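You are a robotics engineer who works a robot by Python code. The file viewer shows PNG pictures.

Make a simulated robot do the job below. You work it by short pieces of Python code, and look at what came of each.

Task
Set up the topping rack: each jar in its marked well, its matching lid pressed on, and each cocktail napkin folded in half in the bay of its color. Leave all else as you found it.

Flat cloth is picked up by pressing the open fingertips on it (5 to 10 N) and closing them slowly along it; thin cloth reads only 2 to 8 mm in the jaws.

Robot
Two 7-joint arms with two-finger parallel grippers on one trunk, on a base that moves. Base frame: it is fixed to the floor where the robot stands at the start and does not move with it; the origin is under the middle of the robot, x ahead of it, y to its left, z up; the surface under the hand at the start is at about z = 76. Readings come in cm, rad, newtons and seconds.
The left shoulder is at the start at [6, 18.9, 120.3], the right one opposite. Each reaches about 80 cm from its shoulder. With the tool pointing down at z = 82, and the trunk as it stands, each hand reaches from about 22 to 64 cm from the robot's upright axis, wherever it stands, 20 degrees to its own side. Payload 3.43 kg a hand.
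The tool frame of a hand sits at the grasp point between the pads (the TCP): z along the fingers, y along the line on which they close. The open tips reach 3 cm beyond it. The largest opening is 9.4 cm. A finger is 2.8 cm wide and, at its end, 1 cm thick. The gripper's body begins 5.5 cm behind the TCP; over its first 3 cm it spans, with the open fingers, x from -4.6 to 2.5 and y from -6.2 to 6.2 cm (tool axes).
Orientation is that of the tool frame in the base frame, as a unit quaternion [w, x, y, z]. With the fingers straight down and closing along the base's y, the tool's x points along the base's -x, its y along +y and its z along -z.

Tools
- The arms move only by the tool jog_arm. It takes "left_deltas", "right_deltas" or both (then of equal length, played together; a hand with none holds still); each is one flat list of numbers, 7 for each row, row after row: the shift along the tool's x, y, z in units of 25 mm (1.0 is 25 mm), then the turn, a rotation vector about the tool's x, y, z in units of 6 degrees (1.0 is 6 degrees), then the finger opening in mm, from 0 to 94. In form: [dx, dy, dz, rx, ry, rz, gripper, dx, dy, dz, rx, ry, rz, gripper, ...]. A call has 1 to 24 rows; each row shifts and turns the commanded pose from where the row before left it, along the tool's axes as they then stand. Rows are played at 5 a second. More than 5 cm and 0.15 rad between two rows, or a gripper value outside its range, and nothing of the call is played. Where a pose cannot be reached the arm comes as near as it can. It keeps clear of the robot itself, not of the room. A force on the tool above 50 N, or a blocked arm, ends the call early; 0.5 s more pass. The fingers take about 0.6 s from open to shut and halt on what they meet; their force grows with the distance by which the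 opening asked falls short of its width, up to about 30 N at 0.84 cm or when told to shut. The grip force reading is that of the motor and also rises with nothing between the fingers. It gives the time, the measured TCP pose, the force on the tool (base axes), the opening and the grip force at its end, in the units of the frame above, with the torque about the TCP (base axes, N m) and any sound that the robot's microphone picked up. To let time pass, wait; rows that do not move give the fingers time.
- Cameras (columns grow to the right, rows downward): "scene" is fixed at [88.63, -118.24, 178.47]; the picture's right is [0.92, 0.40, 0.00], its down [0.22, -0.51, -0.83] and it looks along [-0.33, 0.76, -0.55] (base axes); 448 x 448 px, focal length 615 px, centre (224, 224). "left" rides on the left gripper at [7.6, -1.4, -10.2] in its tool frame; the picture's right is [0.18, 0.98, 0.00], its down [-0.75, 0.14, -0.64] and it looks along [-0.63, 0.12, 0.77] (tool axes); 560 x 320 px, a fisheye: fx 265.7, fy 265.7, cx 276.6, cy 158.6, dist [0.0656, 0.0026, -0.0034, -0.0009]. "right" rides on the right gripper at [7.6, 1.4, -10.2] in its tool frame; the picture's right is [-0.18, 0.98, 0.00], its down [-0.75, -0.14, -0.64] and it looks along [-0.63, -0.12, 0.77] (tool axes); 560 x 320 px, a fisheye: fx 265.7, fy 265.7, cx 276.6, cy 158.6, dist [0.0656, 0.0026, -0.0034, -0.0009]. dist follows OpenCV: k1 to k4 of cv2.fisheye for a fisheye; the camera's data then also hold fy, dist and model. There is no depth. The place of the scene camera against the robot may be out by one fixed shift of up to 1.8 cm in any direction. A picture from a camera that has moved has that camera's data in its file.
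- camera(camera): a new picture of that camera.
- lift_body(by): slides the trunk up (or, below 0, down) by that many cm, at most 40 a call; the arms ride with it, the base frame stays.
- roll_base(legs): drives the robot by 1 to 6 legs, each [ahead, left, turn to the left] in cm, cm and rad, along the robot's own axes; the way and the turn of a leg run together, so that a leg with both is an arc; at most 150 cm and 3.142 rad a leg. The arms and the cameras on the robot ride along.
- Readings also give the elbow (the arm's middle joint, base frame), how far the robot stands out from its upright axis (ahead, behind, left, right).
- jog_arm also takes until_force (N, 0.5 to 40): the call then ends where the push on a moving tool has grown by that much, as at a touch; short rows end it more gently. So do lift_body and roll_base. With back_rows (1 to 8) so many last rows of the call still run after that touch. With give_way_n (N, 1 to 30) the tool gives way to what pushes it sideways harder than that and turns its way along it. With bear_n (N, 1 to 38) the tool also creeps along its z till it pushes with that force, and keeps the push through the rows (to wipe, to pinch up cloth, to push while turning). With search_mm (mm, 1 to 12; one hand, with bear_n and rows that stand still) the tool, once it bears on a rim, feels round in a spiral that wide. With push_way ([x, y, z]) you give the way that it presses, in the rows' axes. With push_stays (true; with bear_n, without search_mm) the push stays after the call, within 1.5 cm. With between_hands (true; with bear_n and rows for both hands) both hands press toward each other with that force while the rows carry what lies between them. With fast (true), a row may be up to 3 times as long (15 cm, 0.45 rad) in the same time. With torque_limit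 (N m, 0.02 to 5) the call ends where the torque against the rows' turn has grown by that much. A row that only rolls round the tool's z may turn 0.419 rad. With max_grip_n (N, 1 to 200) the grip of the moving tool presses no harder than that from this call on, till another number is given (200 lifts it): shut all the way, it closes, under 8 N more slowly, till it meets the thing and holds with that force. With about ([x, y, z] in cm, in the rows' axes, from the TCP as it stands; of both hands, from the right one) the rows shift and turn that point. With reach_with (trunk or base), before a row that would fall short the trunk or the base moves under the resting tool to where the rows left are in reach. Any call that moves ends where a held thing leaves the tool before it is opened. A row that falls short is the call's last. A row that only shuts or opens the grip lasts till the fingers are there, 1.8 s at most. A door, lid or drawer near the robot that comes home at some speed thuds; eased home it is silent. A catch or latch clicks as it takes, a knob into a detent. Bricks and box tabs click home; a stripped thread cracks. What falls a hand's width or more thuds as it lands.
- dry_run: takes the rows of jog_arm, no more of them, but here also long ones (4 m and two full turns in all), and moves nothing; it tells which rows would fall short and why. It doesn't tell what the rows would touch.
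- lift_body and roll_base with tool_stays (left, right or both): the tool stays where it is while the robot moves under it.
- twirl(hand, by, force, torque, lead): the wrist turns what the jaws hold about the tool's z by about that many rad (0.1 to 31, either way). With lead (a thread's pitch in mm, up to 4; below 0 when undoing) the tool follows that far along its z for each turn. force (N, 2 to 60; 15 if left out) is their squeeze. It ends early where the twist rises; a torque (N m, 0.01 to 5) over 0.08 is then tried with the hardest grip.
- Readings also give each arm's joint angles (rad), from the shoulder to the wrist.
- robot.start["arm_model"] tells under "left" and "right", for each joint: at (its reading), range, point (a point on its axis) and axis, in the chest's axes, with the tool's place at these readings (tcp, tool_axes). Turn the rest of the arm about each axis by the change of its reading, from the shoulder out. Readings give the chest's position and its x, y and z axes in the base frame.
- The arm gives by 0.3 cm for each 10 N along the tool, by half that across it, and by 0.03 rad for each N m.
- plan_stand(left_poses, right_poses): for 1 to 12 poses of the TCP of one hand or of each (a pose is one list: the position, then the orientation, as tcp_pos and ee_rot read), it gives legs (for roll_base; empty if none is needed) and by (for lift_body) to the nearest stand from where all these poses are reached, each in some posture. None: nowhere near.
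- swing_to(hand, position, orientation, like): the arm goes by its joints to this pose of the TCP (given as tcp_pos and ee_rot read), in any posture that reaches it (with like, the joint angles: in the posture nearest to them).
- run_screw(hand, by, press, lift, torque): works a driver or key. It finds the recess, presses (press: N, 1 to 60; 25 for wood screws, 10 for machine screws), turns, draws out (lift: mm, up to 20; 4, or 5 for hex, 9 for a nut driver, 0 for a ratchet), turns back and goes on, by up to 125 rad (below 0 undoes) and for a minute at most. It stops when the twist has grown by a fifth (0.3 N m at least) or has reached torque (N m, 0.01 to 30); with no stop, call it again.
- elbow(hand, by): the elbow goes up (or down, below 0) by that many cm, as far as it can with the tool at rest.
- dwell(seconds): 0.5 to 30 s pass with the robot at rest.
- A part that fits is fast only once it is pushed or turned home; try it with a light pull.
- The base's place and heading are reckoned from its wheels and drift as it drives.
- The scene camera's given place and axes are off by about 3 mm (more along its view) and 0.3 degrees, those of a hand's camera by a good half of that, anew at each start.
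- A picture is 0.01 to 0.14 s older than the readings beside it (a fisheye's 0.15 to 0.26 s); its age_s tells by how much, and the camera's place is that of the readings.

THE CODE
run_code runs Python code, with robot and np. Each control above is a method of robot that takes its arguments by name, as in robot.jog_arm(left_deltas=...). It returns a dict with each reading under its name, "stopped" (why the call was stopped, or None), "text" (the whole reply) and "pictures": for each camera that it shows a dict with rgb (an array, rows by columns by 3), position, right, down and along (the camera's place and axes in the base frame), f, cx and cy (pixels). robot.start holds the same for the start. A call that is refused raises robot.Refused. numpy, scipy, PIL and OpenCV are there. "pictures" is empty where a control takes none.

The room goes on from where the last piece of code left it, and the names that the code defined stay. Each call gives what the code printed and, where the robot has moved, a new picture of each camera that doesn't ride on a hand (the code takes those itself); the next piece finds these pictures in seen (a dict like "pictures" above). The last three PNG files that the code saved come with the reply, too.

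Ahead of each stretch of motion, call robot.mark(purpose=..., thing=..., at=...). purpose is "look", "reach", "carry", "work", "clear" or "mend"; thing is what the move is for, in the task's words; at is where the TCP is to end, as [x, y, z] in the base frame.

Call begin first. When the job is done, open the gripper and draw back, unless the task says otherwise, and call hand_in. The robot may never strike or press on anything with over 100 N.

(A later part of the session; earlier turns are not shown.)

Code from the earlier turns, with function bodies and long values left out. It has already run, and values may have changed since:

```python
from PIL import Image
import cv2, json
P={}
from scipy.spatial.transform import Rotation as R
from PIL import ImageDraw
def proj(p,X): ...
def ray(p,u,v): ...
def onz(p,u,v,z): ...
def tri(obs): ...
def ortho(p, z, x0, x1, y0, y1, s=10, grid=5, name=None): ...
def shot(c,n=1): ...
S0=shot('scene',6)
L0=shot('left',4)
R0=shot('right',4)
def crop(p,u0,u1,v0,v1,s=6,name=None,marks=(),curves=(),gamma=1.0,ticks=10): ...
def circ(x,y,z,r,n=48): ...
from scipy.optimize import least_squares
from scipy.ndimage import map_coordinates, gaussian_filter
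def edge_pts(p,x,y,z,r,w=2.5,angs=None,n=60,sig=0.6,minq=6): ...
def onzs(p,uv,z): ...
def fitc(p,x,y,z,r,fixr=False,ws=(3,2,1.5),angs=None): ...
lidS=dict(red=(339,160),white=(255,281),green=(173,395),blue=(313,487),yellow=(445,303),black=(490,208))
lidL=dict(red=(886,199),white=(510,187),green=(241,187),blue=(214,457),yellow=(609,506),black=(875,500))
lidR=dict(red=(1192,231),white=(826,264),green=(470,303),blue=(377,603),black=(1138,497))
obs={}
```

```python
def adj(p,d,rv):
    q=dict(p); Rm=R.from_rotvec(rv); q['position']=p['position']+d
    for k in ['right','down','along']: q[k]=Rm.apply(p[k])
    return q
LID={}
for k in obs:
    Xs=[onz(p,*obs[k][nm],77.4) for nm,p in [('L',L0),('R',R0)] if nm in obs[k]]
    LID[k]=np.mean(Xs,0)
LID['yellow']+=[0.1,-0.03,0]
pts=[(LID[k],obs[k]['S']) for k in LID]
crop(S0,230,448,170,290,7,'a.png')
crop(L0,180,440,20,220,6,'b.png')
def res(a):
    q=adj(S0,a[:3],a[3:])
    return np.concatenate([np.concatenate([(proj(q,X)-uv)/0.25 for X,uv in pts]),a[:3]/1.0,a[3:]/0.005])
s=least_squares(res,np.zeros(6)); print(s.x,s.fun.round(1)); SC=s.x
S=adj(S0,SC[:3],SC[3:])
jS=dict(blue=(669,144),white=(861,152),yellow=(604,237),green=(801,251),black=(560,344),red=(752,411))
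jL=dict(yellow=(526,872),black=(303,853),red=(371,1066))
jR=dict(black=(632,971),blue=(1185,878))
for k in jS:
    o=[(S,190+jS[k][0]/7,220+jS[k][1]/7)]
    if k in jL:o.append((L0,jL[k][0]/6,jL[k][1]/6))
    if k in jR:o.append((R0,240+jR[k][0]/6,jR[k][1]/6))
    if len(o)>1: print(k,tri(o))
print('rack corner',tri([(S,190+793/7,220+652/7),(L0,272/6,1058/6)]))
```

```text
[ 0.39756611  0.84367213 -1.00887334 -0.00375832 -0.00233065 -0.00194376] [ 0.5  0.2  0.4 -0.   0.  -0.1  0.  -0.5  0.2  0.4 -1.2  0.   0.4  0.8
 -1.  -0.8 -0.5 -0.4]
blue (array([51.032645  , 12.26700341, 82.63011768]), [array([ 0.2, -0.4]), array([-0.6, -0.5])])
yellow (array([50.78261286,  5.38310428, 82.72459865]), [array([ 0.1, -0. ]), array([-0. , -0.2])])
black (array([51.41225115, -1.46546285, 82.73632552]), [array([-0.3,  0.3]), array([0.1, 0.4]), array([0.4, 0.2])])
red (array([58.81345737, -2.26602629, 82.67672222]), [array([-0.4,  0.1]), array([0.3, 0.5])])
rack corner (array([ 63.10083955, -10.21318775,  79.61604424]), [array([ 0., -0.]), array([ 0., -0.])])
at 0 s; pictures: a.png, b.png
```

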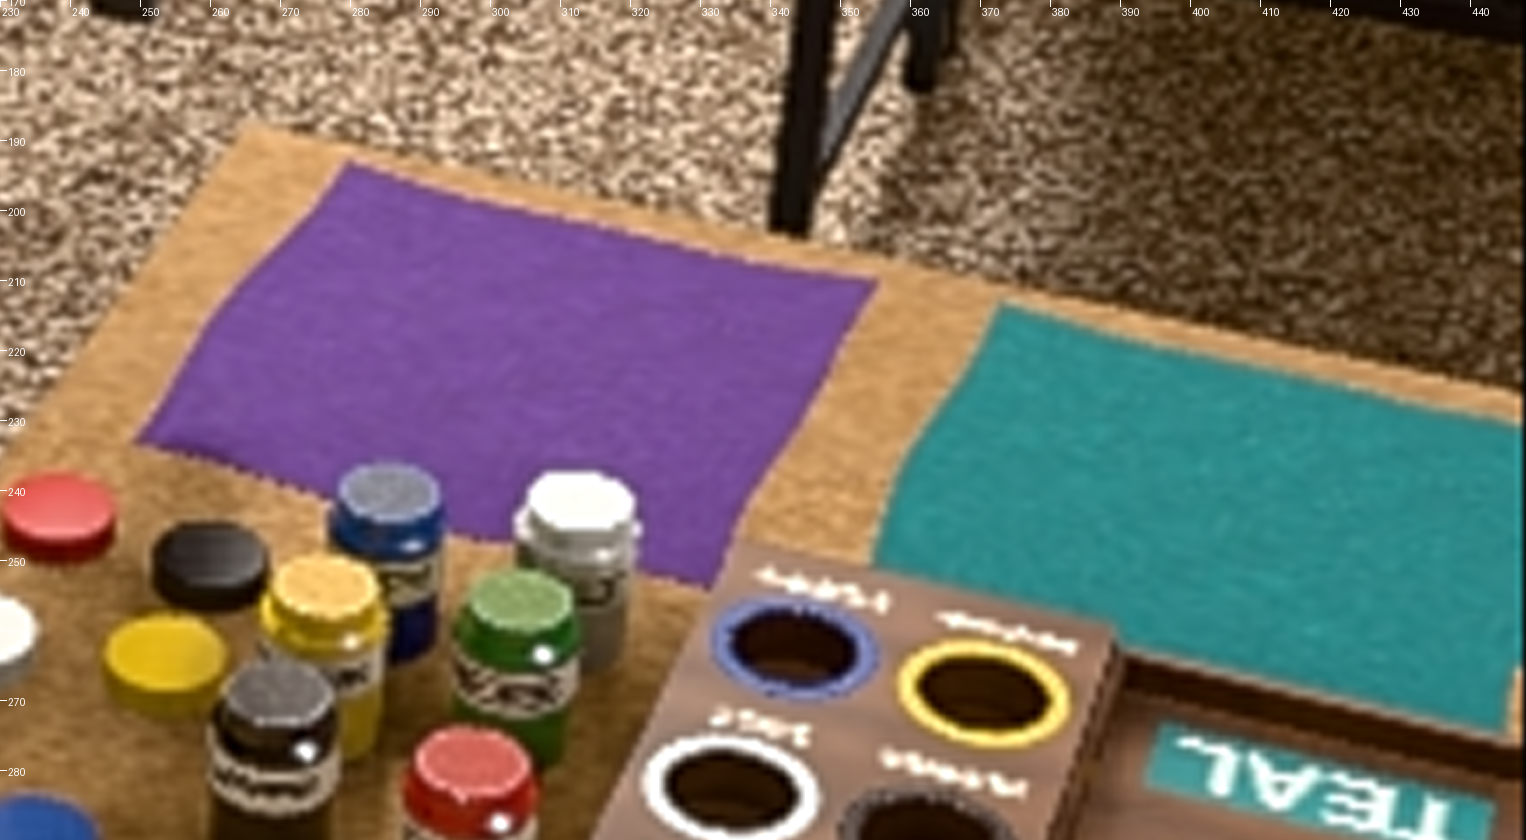

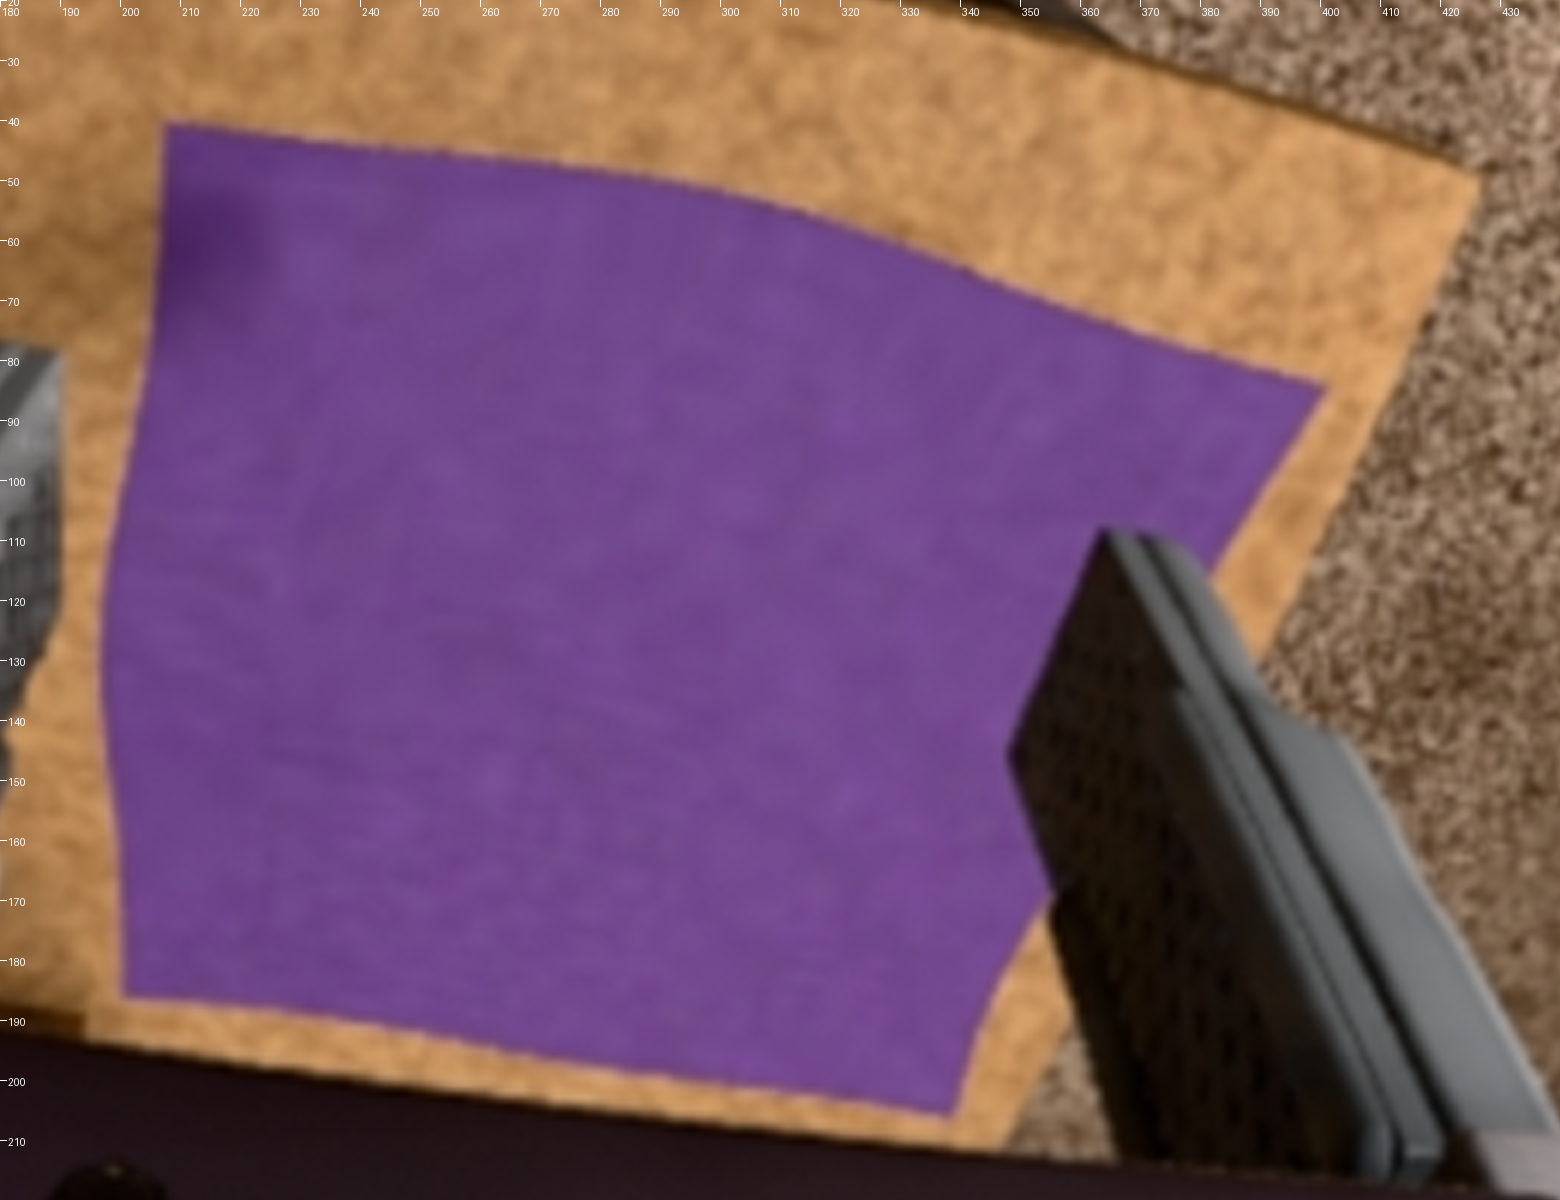

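```python
for (sl,ss) in [((165,122),(136,440)),((1328,386),(349,160)),((954,1119),(880,283)),((1483,180),(246,124))]:
    X=onz(L0,180+sl[0]/6,20+sl[1]/6,76.1); pts.append((X,np.array([230+ss[0]/7,170+ss[1]/7]))); print(X.round(2))
s=least_squares(res,SC,loss='soft_l1'); print(s.x,s.fun.round(1)); SC=s.x
S=adj(S0,SC[:3],SC[3:])
JAR={}
for k in jS:
    X=onz(S,190+jS[k][0]/7,220+jS[k][1]/7,82.7); c,e,n=fitc(S,X[0],X[1],82.7,1.95,ws=(1.2,1)); JAR[k]=c[:3]; print('jar',k,X.round(2),c.round(2),e,n)
wS=dict(blue=(1075,298),yellow=(1264,342),white=(1012,439),black=(1209,491),green=(942,598),red=(1148,653))
WELL={}
for k in wS:
    X=onz(S,190+wS[k][0]/7,220+wS[k][1]/7,79.6); c,e,n=fitc(S,X[0],X[1],79.6,2.5,ws=(1.5,1.2)); c2,e2,n2=fitc(S,X[0],X[1],79.6,3.25,ws=(1.5,1.2)); WELL[k]=c[:3]; print('well',k,X.round(2),c.round(2),c2.round(2))
cv=[circ(*JAR[k],1.95) for k in JAR]+[circ(*JAR[k][:2],76,2.25) for k in JAR]+[circ(*JAR[k][:2],81.3,2.25) for k in JAR]+[circ(*WELL[k],2.5) for k in WELL]
crop(S,250,390,225,335,10,'a.png',curves=cv)
crop(L0,20,150,90,210,8,'b.png',curves=cv,gamma=.7)
crop(R0,300,470,100,200,8,'c.png',curves=cv,gamma=.7)
Qd=[0,0,1,0]
for z in [84,90]:
  for x in [60,66,68,75]:
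    print(x,z,robot.plan_stand(left_poses=[[x,13,z]+Qd],right_poses=[[x,-5,z]+Qd])['text'].replace('\n','; '))
```

```text
[37.43 20.39 76.1 ]
[38.09 45.79 76.1 ]
[63.16 45.38 76.1 ]
[32.61 47.33 76.1 ]
[ 0.56466701 -0.13927133 -0.61175471 -0.00097869 -0.00482387 -0.00099078] [ 0.6  0.9  0.7 -0.1  0.5 -0.8 -0.1 -1.5 -0.2  0.6 -1.6  0.8 -2.3  1.7
 -1.1  0.2  1.1 -0.4  0.6 -1.8  0.6 -0.1 -0.6 -0.2 -1.  -0.2]
jar blue [51.07 12.15 82.7 ] [51.04 12.24 82.7   1.93] 0.058111026222773865 60
jar white [57.96 14.6  82.7 ] [57.91 14.74 82.7   2.  ] 0.05775422241570116 60
jar yellow [50.78  5.47 82.7 ] [50.75  5.58 82.7   1.95] 0.08113510877973584 59
jar green [57.75  7.59 82.7 ] [57.69  7.64 82.7   1.89] 0.06049354381045824 60
jar black [51.48 -1.27 82.7 ] [51.33 -1.17 82.7   2.01] 0.04441792687318591 55
jar red [58.97 -2.17 82.7 ] [58.97 -2.14 82.7   1.99] 0.048330504377414485 59
well blue [67.06 13.   79.6 ] [67.   13.03 79.6   2.36] [67.02 13.08 79.6   3.19]
well yellow [74.16 13.18 79.6 ] [74.13 13.13 79.6   2.36] [74.13 13.13 79.6   3.15]
well white [67.06  3.85 79.6 ] [67.    3.82 79.6   2.38] [67.    3.83 79.6   3.15]
well black [74.23  3.82 79.6 ] [74.19  3.78 79.6   2.43] [74.19  3.8  79.6   3.17]
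well green [67.1  -5.54 79.6 ] [67.03 -5.43 79.6   2.41] [67.07 -5.58 79.6   3.15]
well red [74.26 -5.46 79.6 ] [74.2  -5.44 79.6   2.42] [74.2  -5.45 79.6   3.19]
60 84 legs: [[7.5, 0.0, 0.0]]; by: -10.0
66 84 legs: [[7.5, 0.0, 0.0]]; by: -10.0
68 84 legs: [[75.0, 52.5, 0.0], [0.0, 0.0, -1.047]]; by: -10.0
75 84 legs: [[82.5, 52.5, 0.0], [0.0, 0.0, -1.047]]; by: -10.0
60 90 legs: [[7.5, 0.0, 0.0]]; by: -10.0
66 90 legs: [[7.5, 0.0, 0.0]]; by: 0.0
68 90 legs: [[75.0, 52.5, 0.0], [0.0, 0.0, -1.047]]; by: 0.0
75 90 legs: [[67.5, 45.0, 0.0], [0.0, 0.0, -1.571]]; by: -10.0
at 0 s; pictures: scene, a.png, b.png, c.png
```

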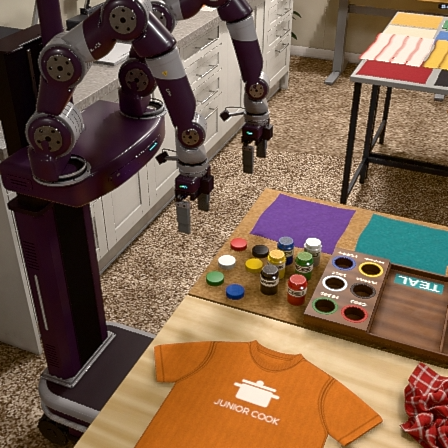

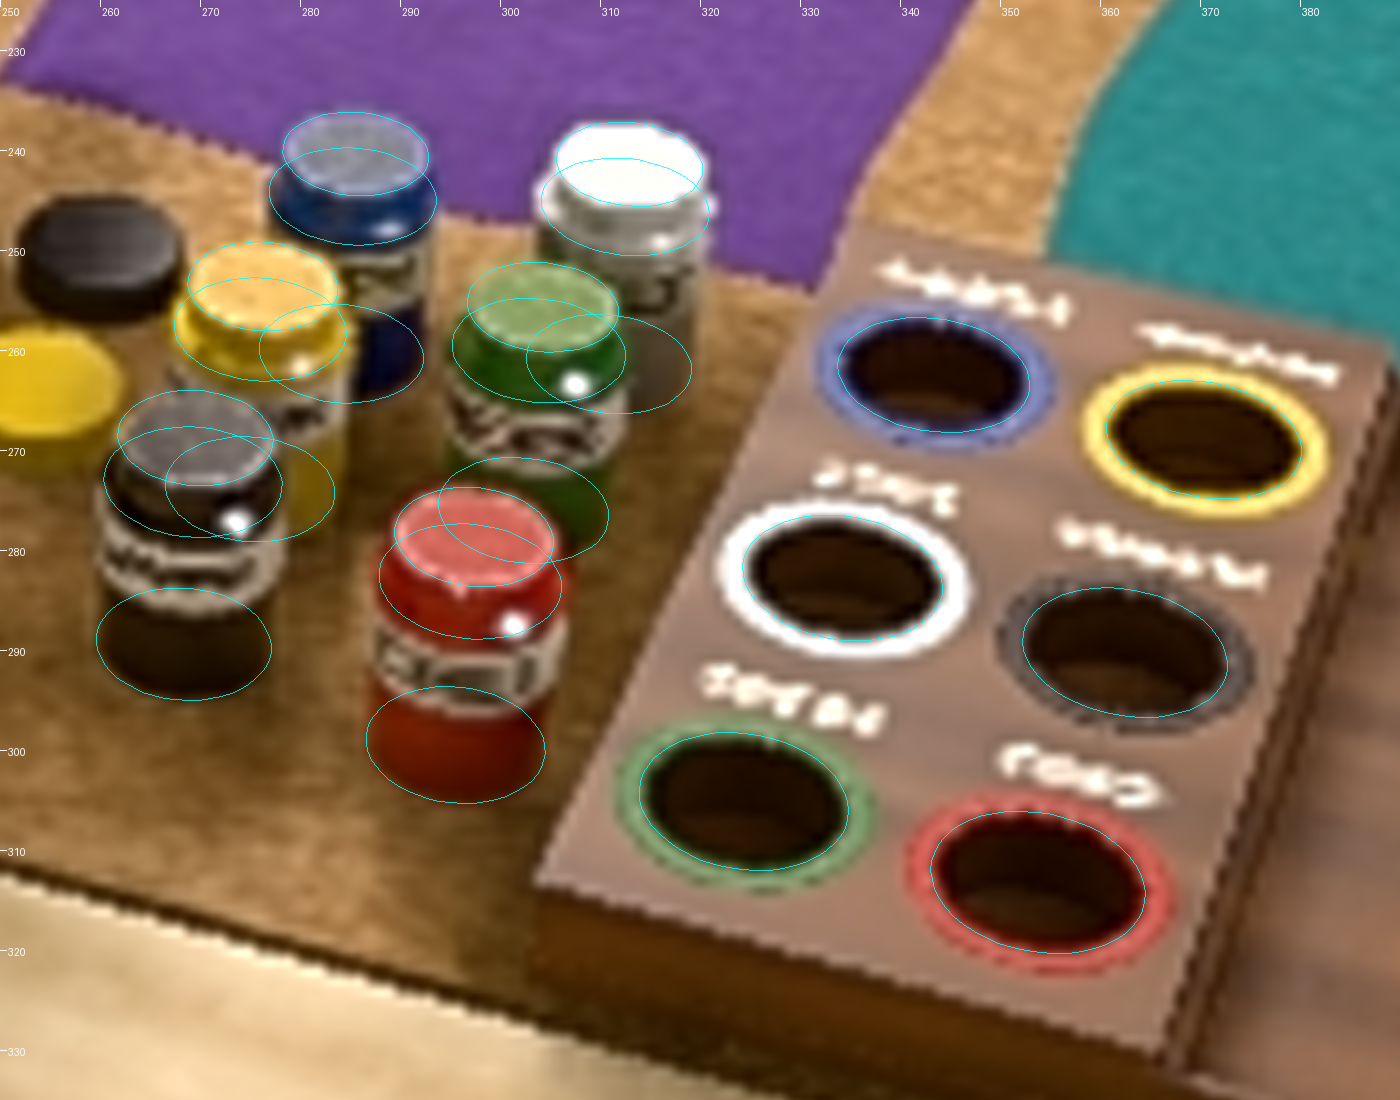

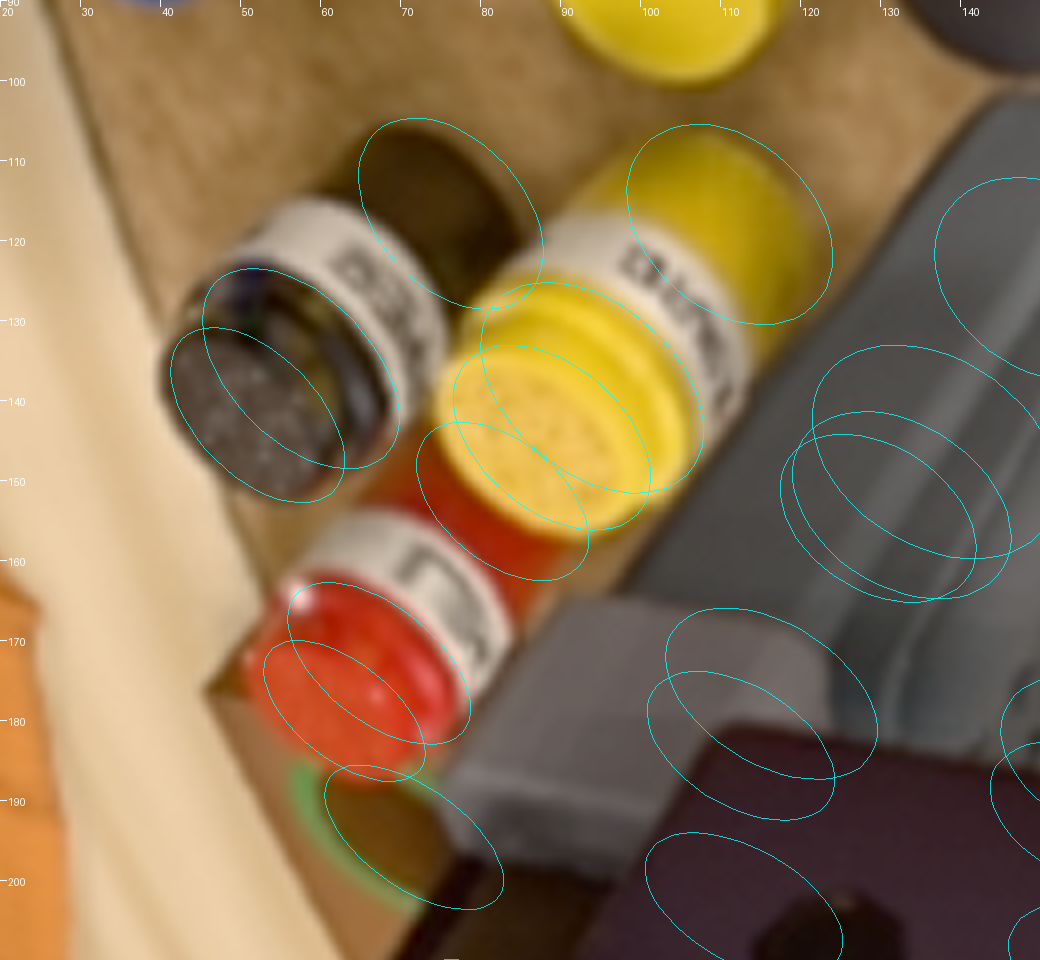

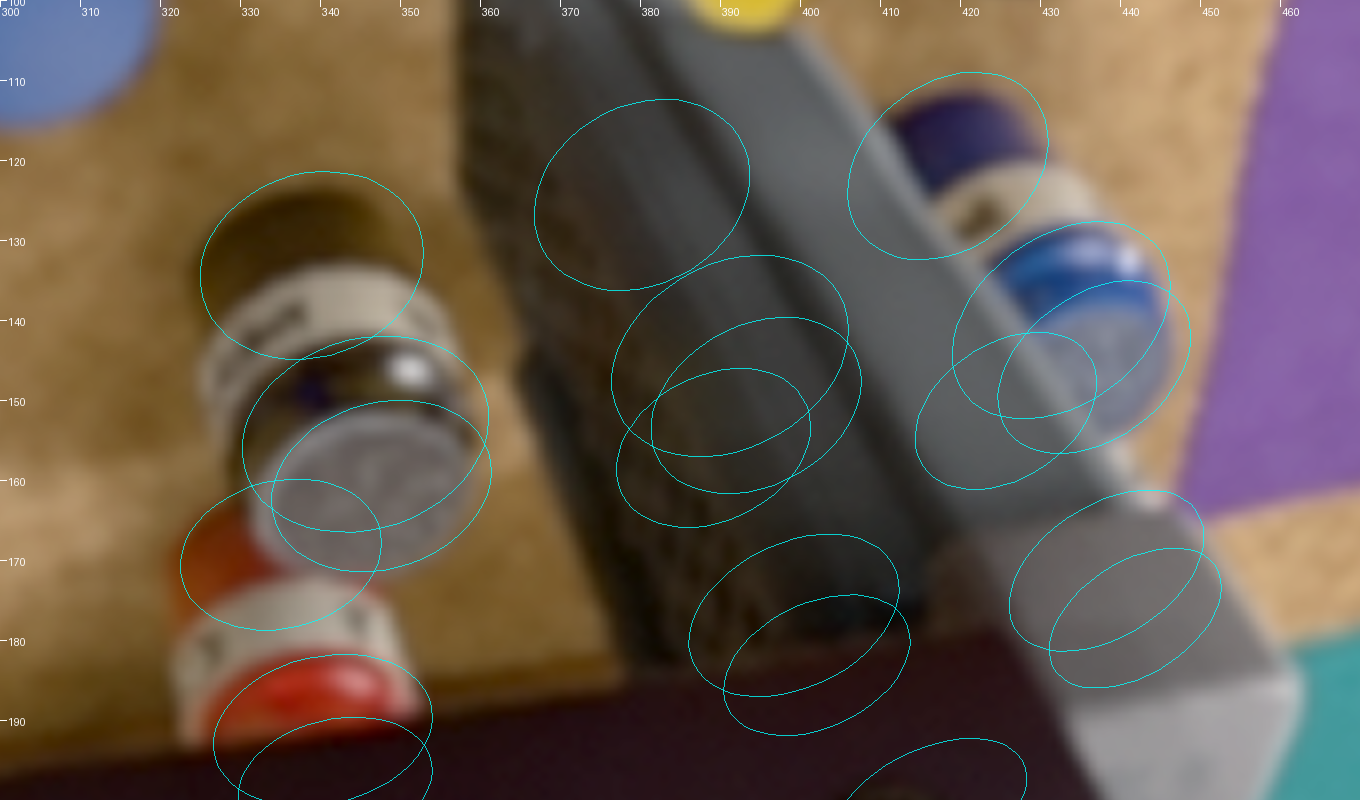

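```python
def show(r,keys=('tcp_pos','ee_rot','contact_force','gripper_width','grasp_force'),hands=('left','right')):
    print('t',r.get('clock'),'stopped:',r['stopped'])
    for h in hands: print(' ',h,[r.get(h+'_'+k) for k in keys])
robot.mark(purpose='reach',thing='jars',at=[63,54,99.9])
r=robot.roll_base(legs=[[-4,68,0],[21.6,37.3,-np.pi/4],[21.6,37.3,-np.pi/4]])
print(r['text'])
L1=shot('left',3); R1=shot('right',3); S1=adj(shot('scene',3),SC[:3],SC[3:])
for n,p in [('a',L1),('b',R1)]: Image.fromarray(p['rgb']).resize((1400,800),Image.LANCZOS).save(n+'.png')
```

```text
clock: 8.7
left_tcp_pos: [101.38, 55.93, 97.33]
left_ee_rot: [-0.002, 0.7, 0.714, 0.001]
left_contact_force: [0.5, 0.2, 1.5]
left_wrist_torque: [0.0, 0.01, 0.0]
left_gripper_width: 9.39
left_grasp_force: 0.1
left_joint angles: [0.307, 0.365, 0.49, 1.997, 0.002, 0.29, -0.309]
left_elbow: [97.7, 66.29, 142.83]
right_tcp_pos: [64.81, 56.57, 99.89]
right_ee_rot: [-0.002, 0.699, 0.715, 0.0]
right_contact_force: [0.1, 0.0, 0.0]
right_wrist_torque: [-0.02, -0.01, -0.01]
right_gripper_width: 9.41
right_grasp_force: 0.1
right_joint angles: [-0.367, 0.297, 0.443, 2.072, -0.002, 0.332, 0.367]
right_elbow: [60.26, 67.7, 144.97]
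trunk travel left (down, up): [-77.5, 21.5]
robot x, y, heading: [72.2, 91.17, -1.555]
stands out: [40.6, 24.9, 34.6, 27.2]
chest position: [72.3, 90.66, 120.18]
chest axes: [[0.0215, -0.9998, -0.0017], [0.9998, 0.0215, -0.0012], [0.0012, -0.0017, 1.0]]
at 9 s; pictures: scene, a.png, b.png
```

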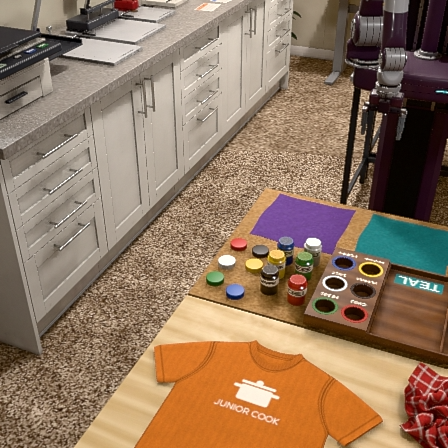

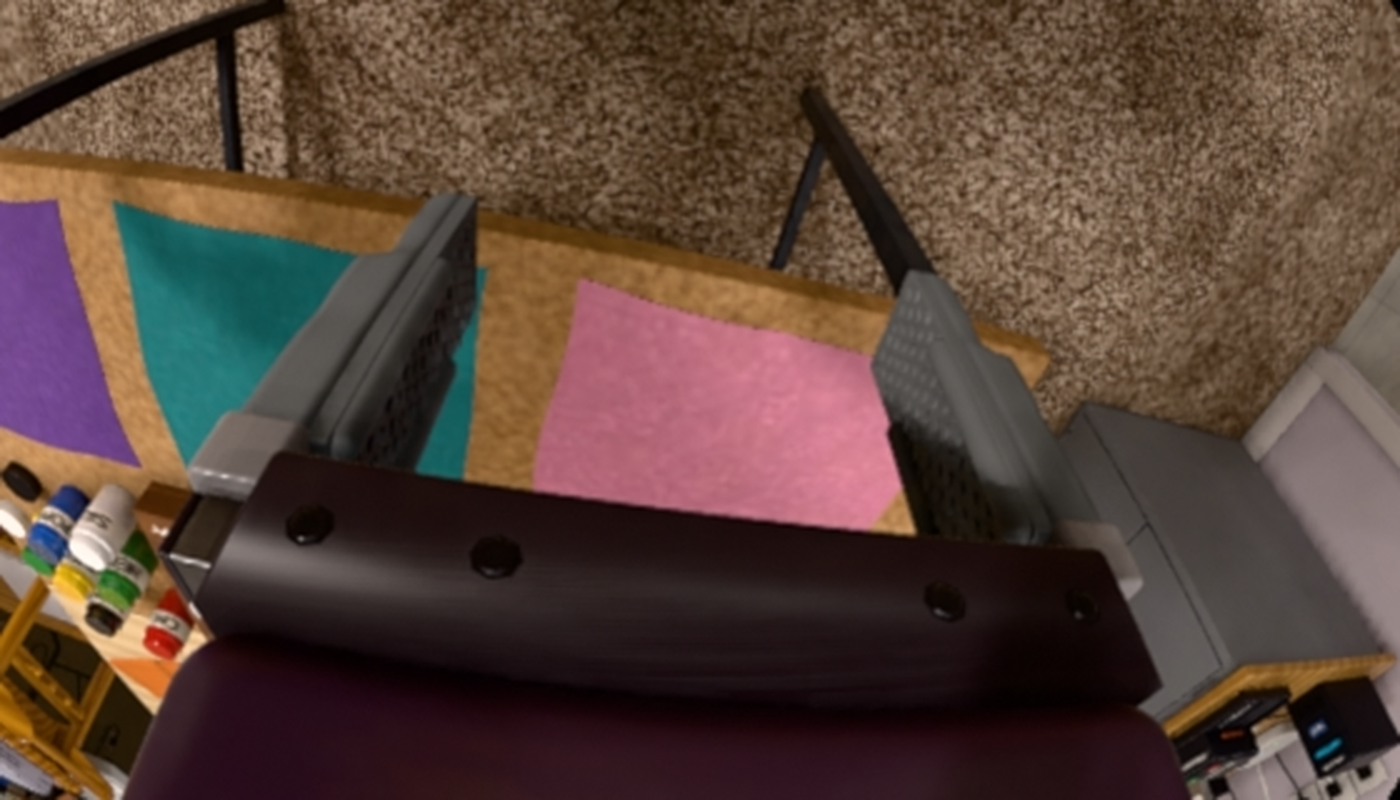

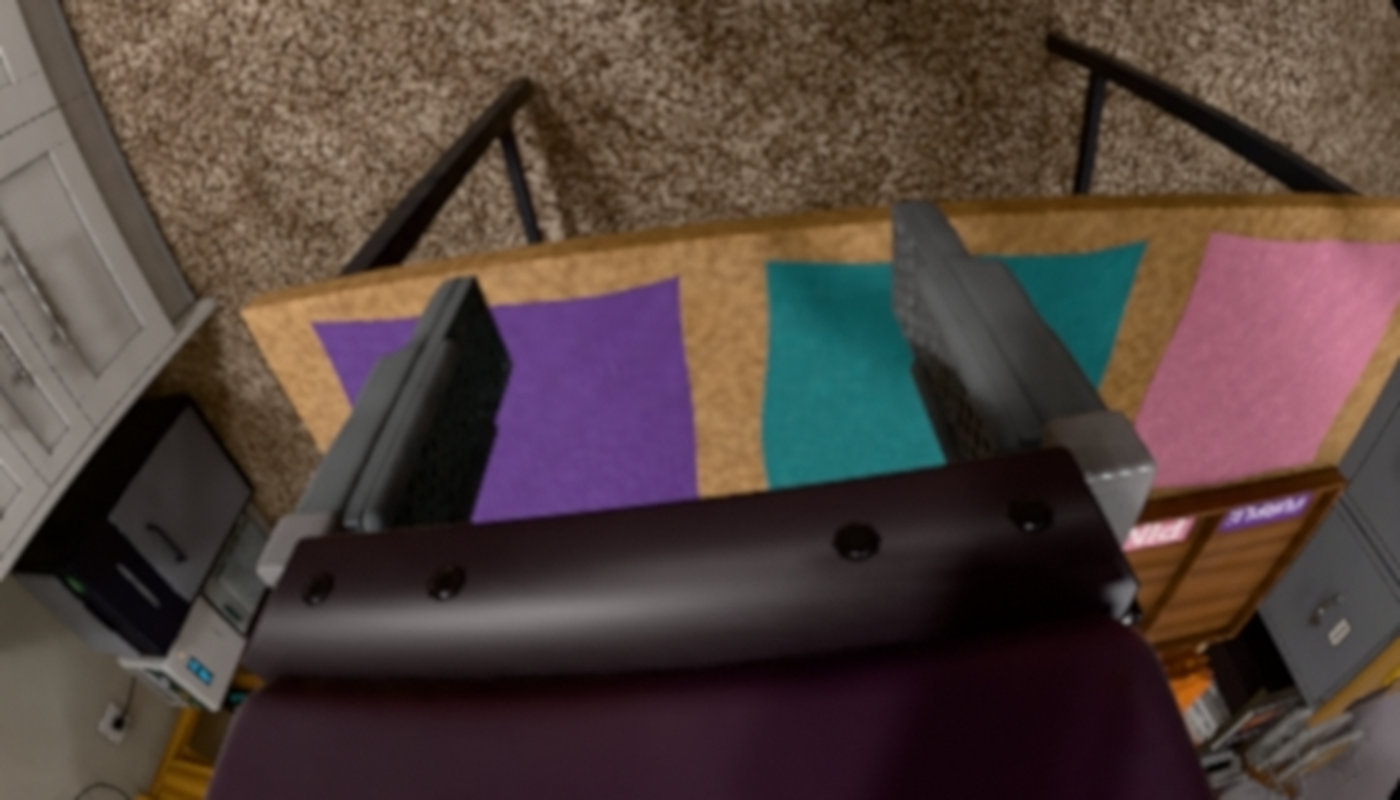

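```python
for n,p,uv,z in [('purple c1',R1,(313,322),76.1),('purple c2',R1,(679,276),76.1),('corner',R1,(243,311),76),('teal1',R1,(767,262),76.1),('teal2',R1,(1149,239),76.1),('pink1',R1,(1211,234),76.1),('legW foot',R1,(533,88),0),('legE foot',R1,(1048,42),0),('legE foot L',L1,(803,95),0),('legW foot L',L1,(283,8),0),('teal1L',L1,(113,200),76.1),('teal2L',L1,(488,267),76.1),('pink1L',L1,(581,279),76.1),('corner E',L1,(1049,362),76),('cab',L1,(1085,403),0),('cab',L1,(1245,440),0),('wall',L1,(1320,348),0)]:
    print(n,onz(p,(uv[0]+.5)/2.5-.5,(uv[1]+.5)/2.5-.5,z).round(1))
ortho(R1,76,25,145,-20,70,10,name='a.png'); ortho(L1,76,25,145,-20,70,10,name='b.png')
```

```text
purple c1 [37.7 47.  76.1]
purple c2 [62.2 45.7 76.1]
corner [32.4 48.9 76. ]
teal1 [67.4 45.8 76.1]
teal2 [92.  44.7 76.1]
pink1 [97.  44.8 76.1]
legW foot [35.9 43.5  0. ]
legE foot [122.1  40.8   0. ]
legE foot L [122.6  41.3   0. ]
legW foot L [35.8 43.2  0. ]
teal1L [67.5 45.9 76.1]
teal2L [92.4 44.7 76.1]
pink1L [97.5 44.9 76.1]
corner E [126.9  45.4  76. ]
cab [208.5  -6.7   0. ]
cab [272.   -7.4   0. ]
wall [273.7  25.7   0. ]
at 9 s; pictures: a.png, b.png
```

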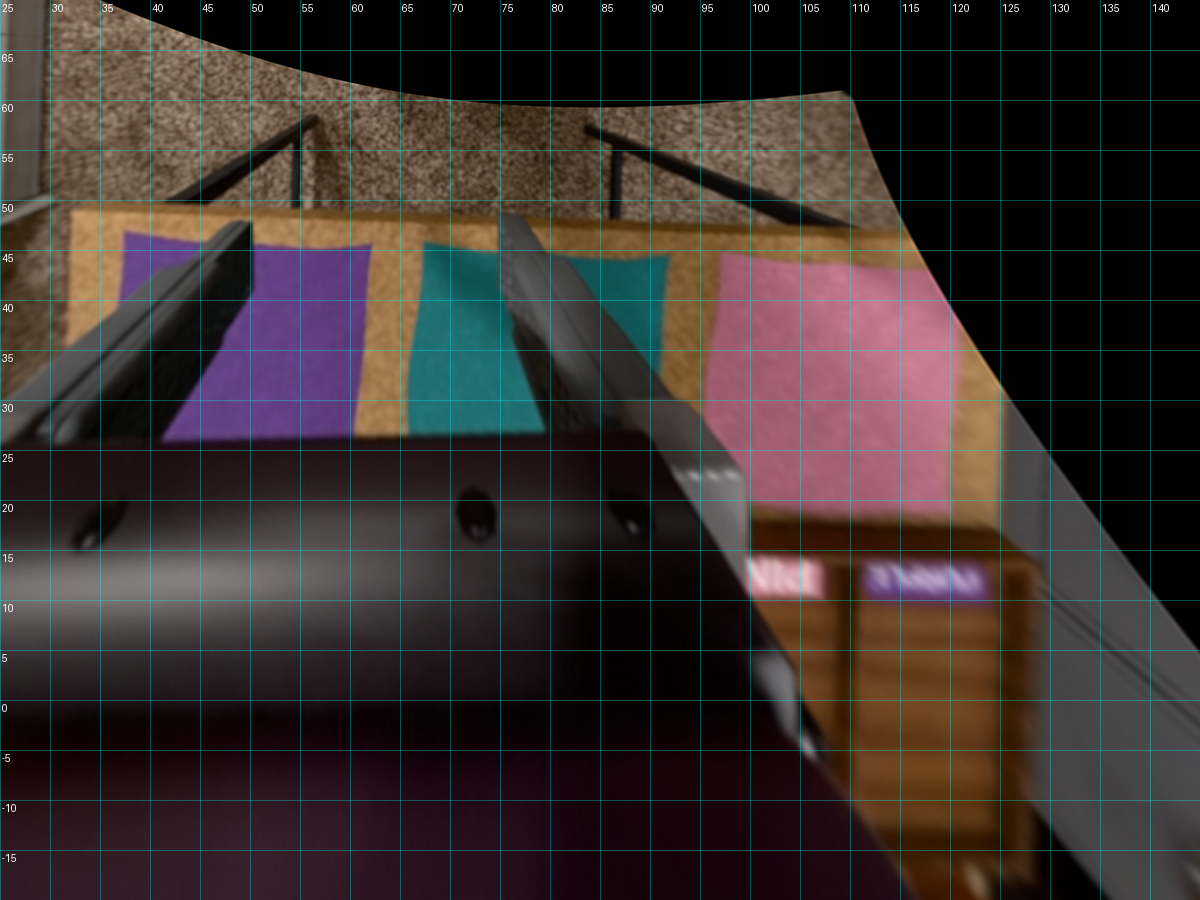

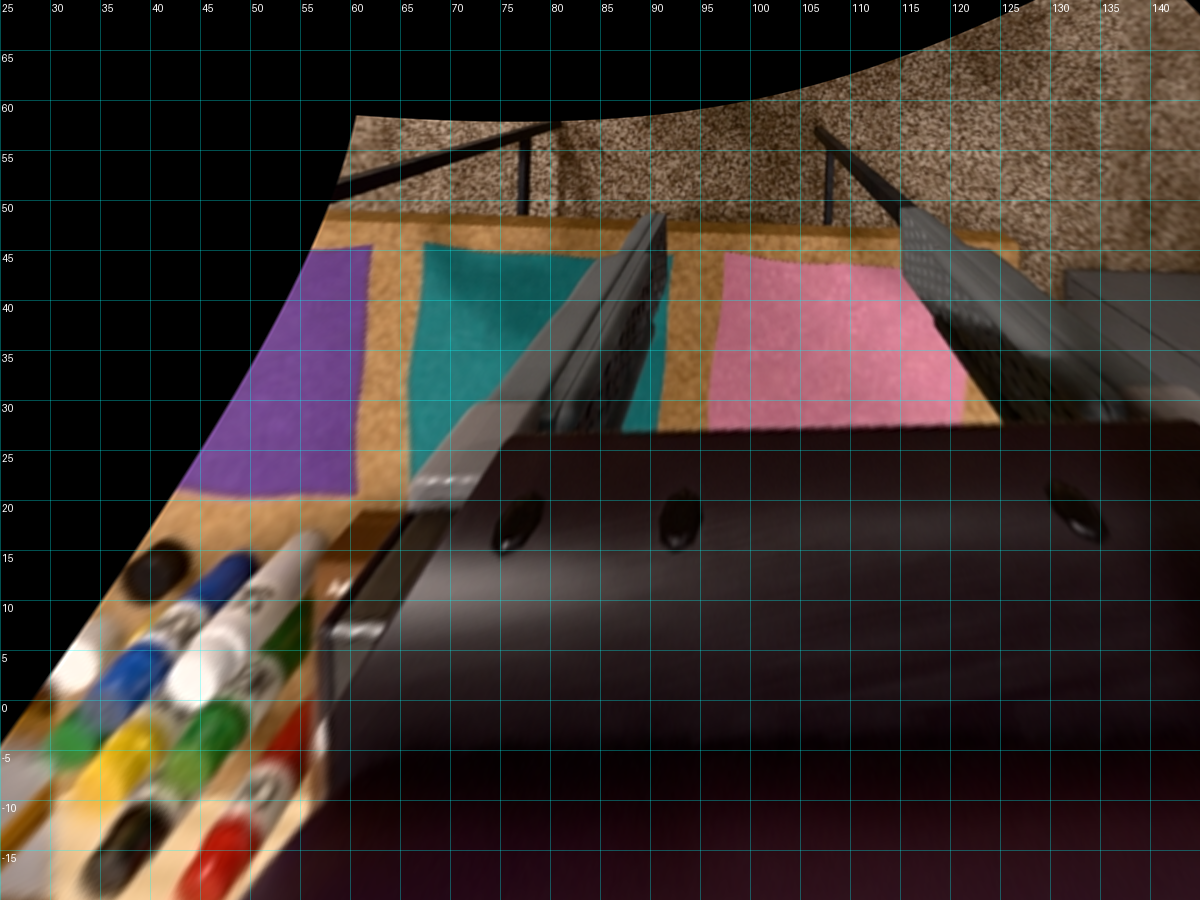

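```python
robot.mark(purpose='reach',thing='jars',at=[62,13,99.9])
r=robot.roll_base(legs=[[44,-1.0,-0.053]])
print(r['text'])
L2=shot('left',4); R2=shot('right',4)
for n,p in [('a',L2),('b',R2)]: Image.fromarray(p['rgb']).resize((1400,800),Image.LANCZOS).save(n+'.png')
```

```text
clock: 12.1
left_tcp_pos: [97.17, 10.2, 97.4]
left_ee_rot: [-0.002, 0.725, 0.689, 0.0]
left_contact_force: [-0.2, -0.3, 0.7]
left_wrist_torque: [0.05, 0.04, 0.01]
left_gripper_width: 9.39
left_grasp_force: 0.0
left_joint angles: [0.307, 0.363, 0.492, 1.998, 0.002, 0.288, -0.309]
left_elbow: [94.29, 20.87, 143.12]
right_tcp_pos: [60.92, 13.62, 99.81]
right_ee_rot: [-0.001, 0.725, 0.689, 0.0]
right_contact_force: [-1.1, 0.2, 0.4]
right_wrist_torque: [0.02, -0.01, 0.0]
right_gripper_width: 9.41
right_grasp_force: 0.2
right_joint angles: [-0.367, 0.295, 0.443, 2.073, -0.002, 0.33, 0.368]
right_elbow: [56.92, 25.0, 144.85]
trunk travel left (down, up): [-77.5, 21.5]
robot x, y, heading: [70.82, 47.17, -1.623]
stands out: [40.5, 25.4, 34.5, 27.3]
chest position: [70.68, 47.03, 120.39]
chest axes: [[-0.05, -0.9987, -0.0011], [0.9988, -0.05, -0.0007], [0.0006, -0.0011, 1.0]]
at 12 s; pictures: scene, a.png, b.png
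```

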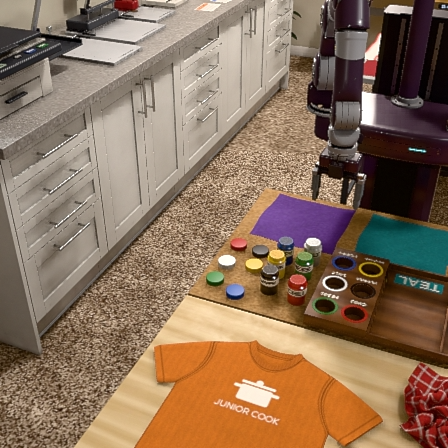

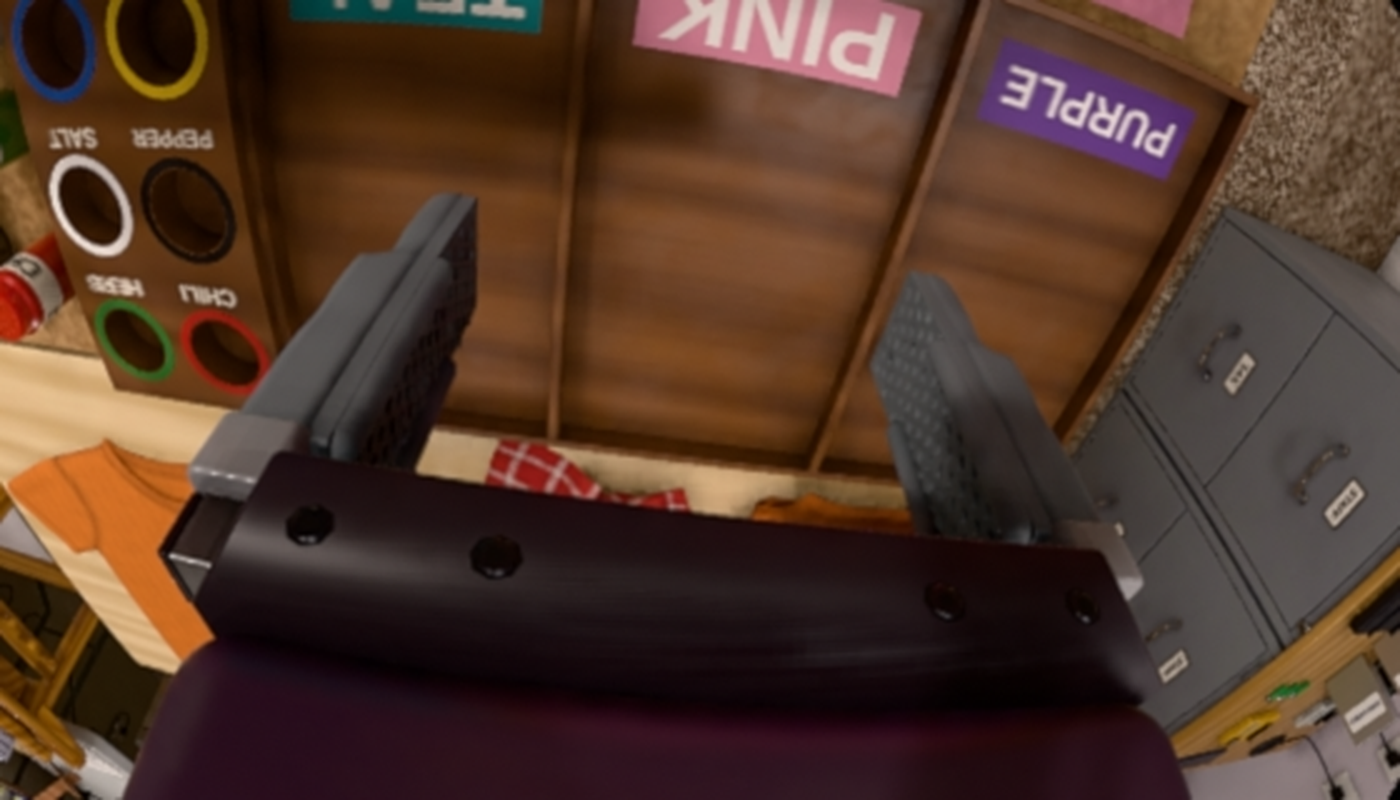

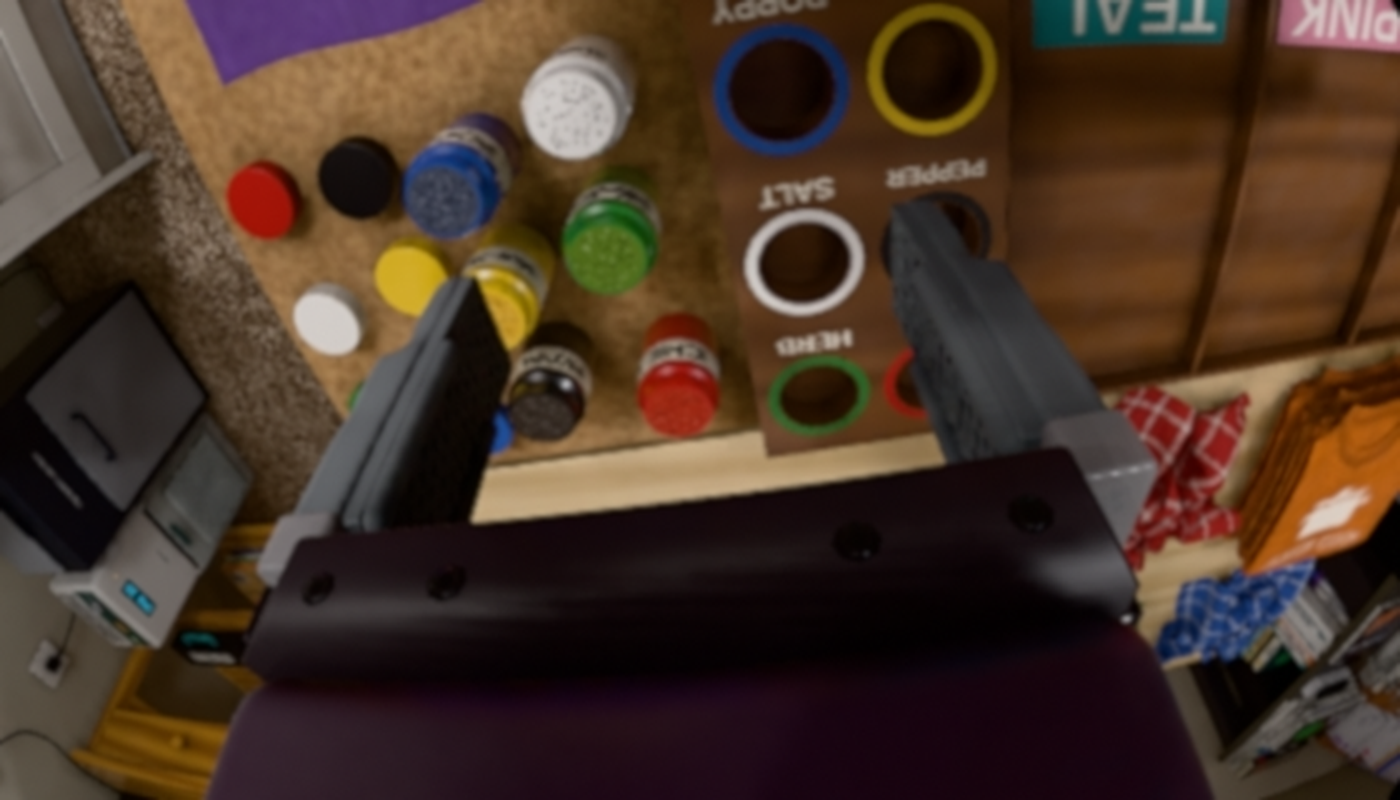

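```python
def px(uv,s=2.5): return ((uv[0]+.5)/s-.5,(uv[1]+.5)/s-.5)
wR=dict(blue=(782,90),yellow=(932,69),white=(805,262),green=(819,395))
wL=dict(blue=(53,38),yellow=(157,35),white=(91,205),black=(188,210),green=(135,339),red=(225,351))
def ring(p,X,z,angs=None):
    a,_,_=fitc(p,X[0],X[1],z,2.5,ws=(2,1.5,1.2),angs=angs); b,_,_=fitc(p,X[0],X[1],z,3.15,ws=(2,1.5,1.2),angs=angs); return a,b
W2={}
for k in wL:
    o=[]
    for nm,p,d in [('L',L2,wL),('R',R2,wR)]:
        if k in d:
            X=onz(p,*px(d[k]),79.6); a,b=ring(p,X,79.6); print(k,nm,a.round(2),b.round(2)); o.append((p,*proj(p,(a[:3]+b[:3])/2))); W2[k,nm]=(a[:3]+b[:3])/2
    if len(o)>1: print('   ',tri(o))
jR=dict(white=(569,115),blue=(441,200),green=(607,257),red=(678,407),black=(543,413))
J2={}
for k in jR:
    X=onz(R2,*px(jR[k]),82.7); c,e,n=fitc(R2,X[0],X[1],82.7,1.95,ws=(2,1.5,1.2)); J2[k]=c[:3]; print('jar',k,c.round(2),round(e,3),n)
lR=dict(red=(259,202),black=(354,181),yellow=(410,280),white=(326,324))
D2={}
for k in lR:
    X=onz(R2,*px(lR[k]),77.4); c,e,n=fitc(R2,X[0],X[1],77.4,2.32,ws=(2,1.5,1.2)); D2[k]=c[:3]; print('lid',k,c.round(2),round(e,3),n)
def rigid(A,B):
    A=np.array(A)[:,:2];B=np.array(B)[:,:2];a=A.mean(0);b=B.mean(0);H=(A-a).T@(B-b);th=np.arctan2(H[0,1]-H[1,0],H[0,0]+H[1,1])
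    M=np.array([[np.cos(th),-np.sin(th)],[np.sin(th),np.cos(th)]])
    f=lambda X:np.r_[M@(np.asarray(X)[:2]-a)+b,X[2]]
    return f,th,((A-a)@M.T+b-B)
A=[JAR[k] for k in J2]+[LID[k] for k in D2]+[WELL[k] for k in wR]; B=list(J2.values())+list(D2.values())+[W2[k,'R'] for k in wR]
T2,th,e=rigid(A,B); print(np.degrees(th),e.round(2))
cv=[circ(*J2[k],1.95) for k in J2]+[circ(*J2[k][:2],76,2.2) for k in J2]+[circ(*J2[k][:2],81.3,2.2) for k in J2]+[circ(*W2[k,'R'],2.5) for k in wR]+[circ(*W2[k,'R'][:2],76.8,2.5) for k in wR]
crop(R2,150,410,0,190,6,'a.png',curves=cv,gamma=.7)
crop(R2,150,410,0,190,6,'b.png',gamma=.7)
```

```text
blue L [64.57 13.19 79.6   2.42] [64.5  13.23 79.6   3.18]
blue R [64.89 13.02 79.6   2.43] [64.92 12.99 79.6   3.11]
    (array([64.88212238, 13.17499745, 79.93463299]), [array([-0. ,  0.7]), array([-0.1, -0.7])])
yellow L [71.73 12.99 79.6   2.5 ] [71.72 12.98 79.6   3.17]
yellow R [72.03 12.75 79.6   2.44] [72.02 12.74 79.6   3.13]
    (array([71.93589375, 12.92617703, 79.88116462]), [array([-0.1,  0.9]), array([-0.1, -0.9])])
white L [64.19  3.89 79.6   2.46] [64.16  3.88 79.6   3.18]
white R [64.57  3.82 79.6   2.42] [64.55  3.79 79.6   3.14]
    (array([64.53488557,  4.01946271, 79.93086304]), [array([-0. ,  0.2]), array([-0.1, -0.2])])
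black L [71.38  3.62 79.6   2.62] [71.39  3.65 79.6   3.11]
green L [63.85 -5.47 79.6   2.42] [63.82 -5.47 79.6   3.18]
green R [64.22 -5.39 79.6   2.38] [64.22 -5.46 79.6   3.12]
    (array([64.2016285 , -5.18577802, 79.90670176]), [array([ 0. , -0.1]), array([-0. ,  0.1])])
red L [71.04 -5.68 79.6   2.42] [71.04 -5.73 79.6   3.22]
jar white [55.93 14.86 82.7   1.9 ] 0.02 53
jar blue [48.95 12.79 82.7   1.95] 0.035 40
jar green [55.4   7.89 82.7   1.89] 0.025 54
jar red [56.34 -1.87 82.7   1.9 ] 0.034 50
jar black [48.83 -0.26 82.7   2.27] 0.067 48
lid red [35.15 14.7  77.4   2.28] 0.027 59
lid black [41.84 13.85 77.4   2.29] 0.023 52
lid yellow [42.21  7.07 77.4   2.33] 0.034 55
lid white [34.87  5.85 77.4   2.36] 0.037 60
-2.7452224163786636 [[ 0.09  0.26]
 [ 0.08  0.17]
 [ 0.06  0.15]
 [-0.07  0.08]
 [-0.15 -0.2 ]
 [-0.02 -0.03]
 [-0.09 -0.18]
 [-0.02 -0.16]
 [-0.04  0.01]
 [ 0.11 -0.03]
 [ 0.11 -0.01]
 [ 0.01 -0.03]
 [-0.06 -0.04]]
at 12 s; pictures: a.png, b.png
```

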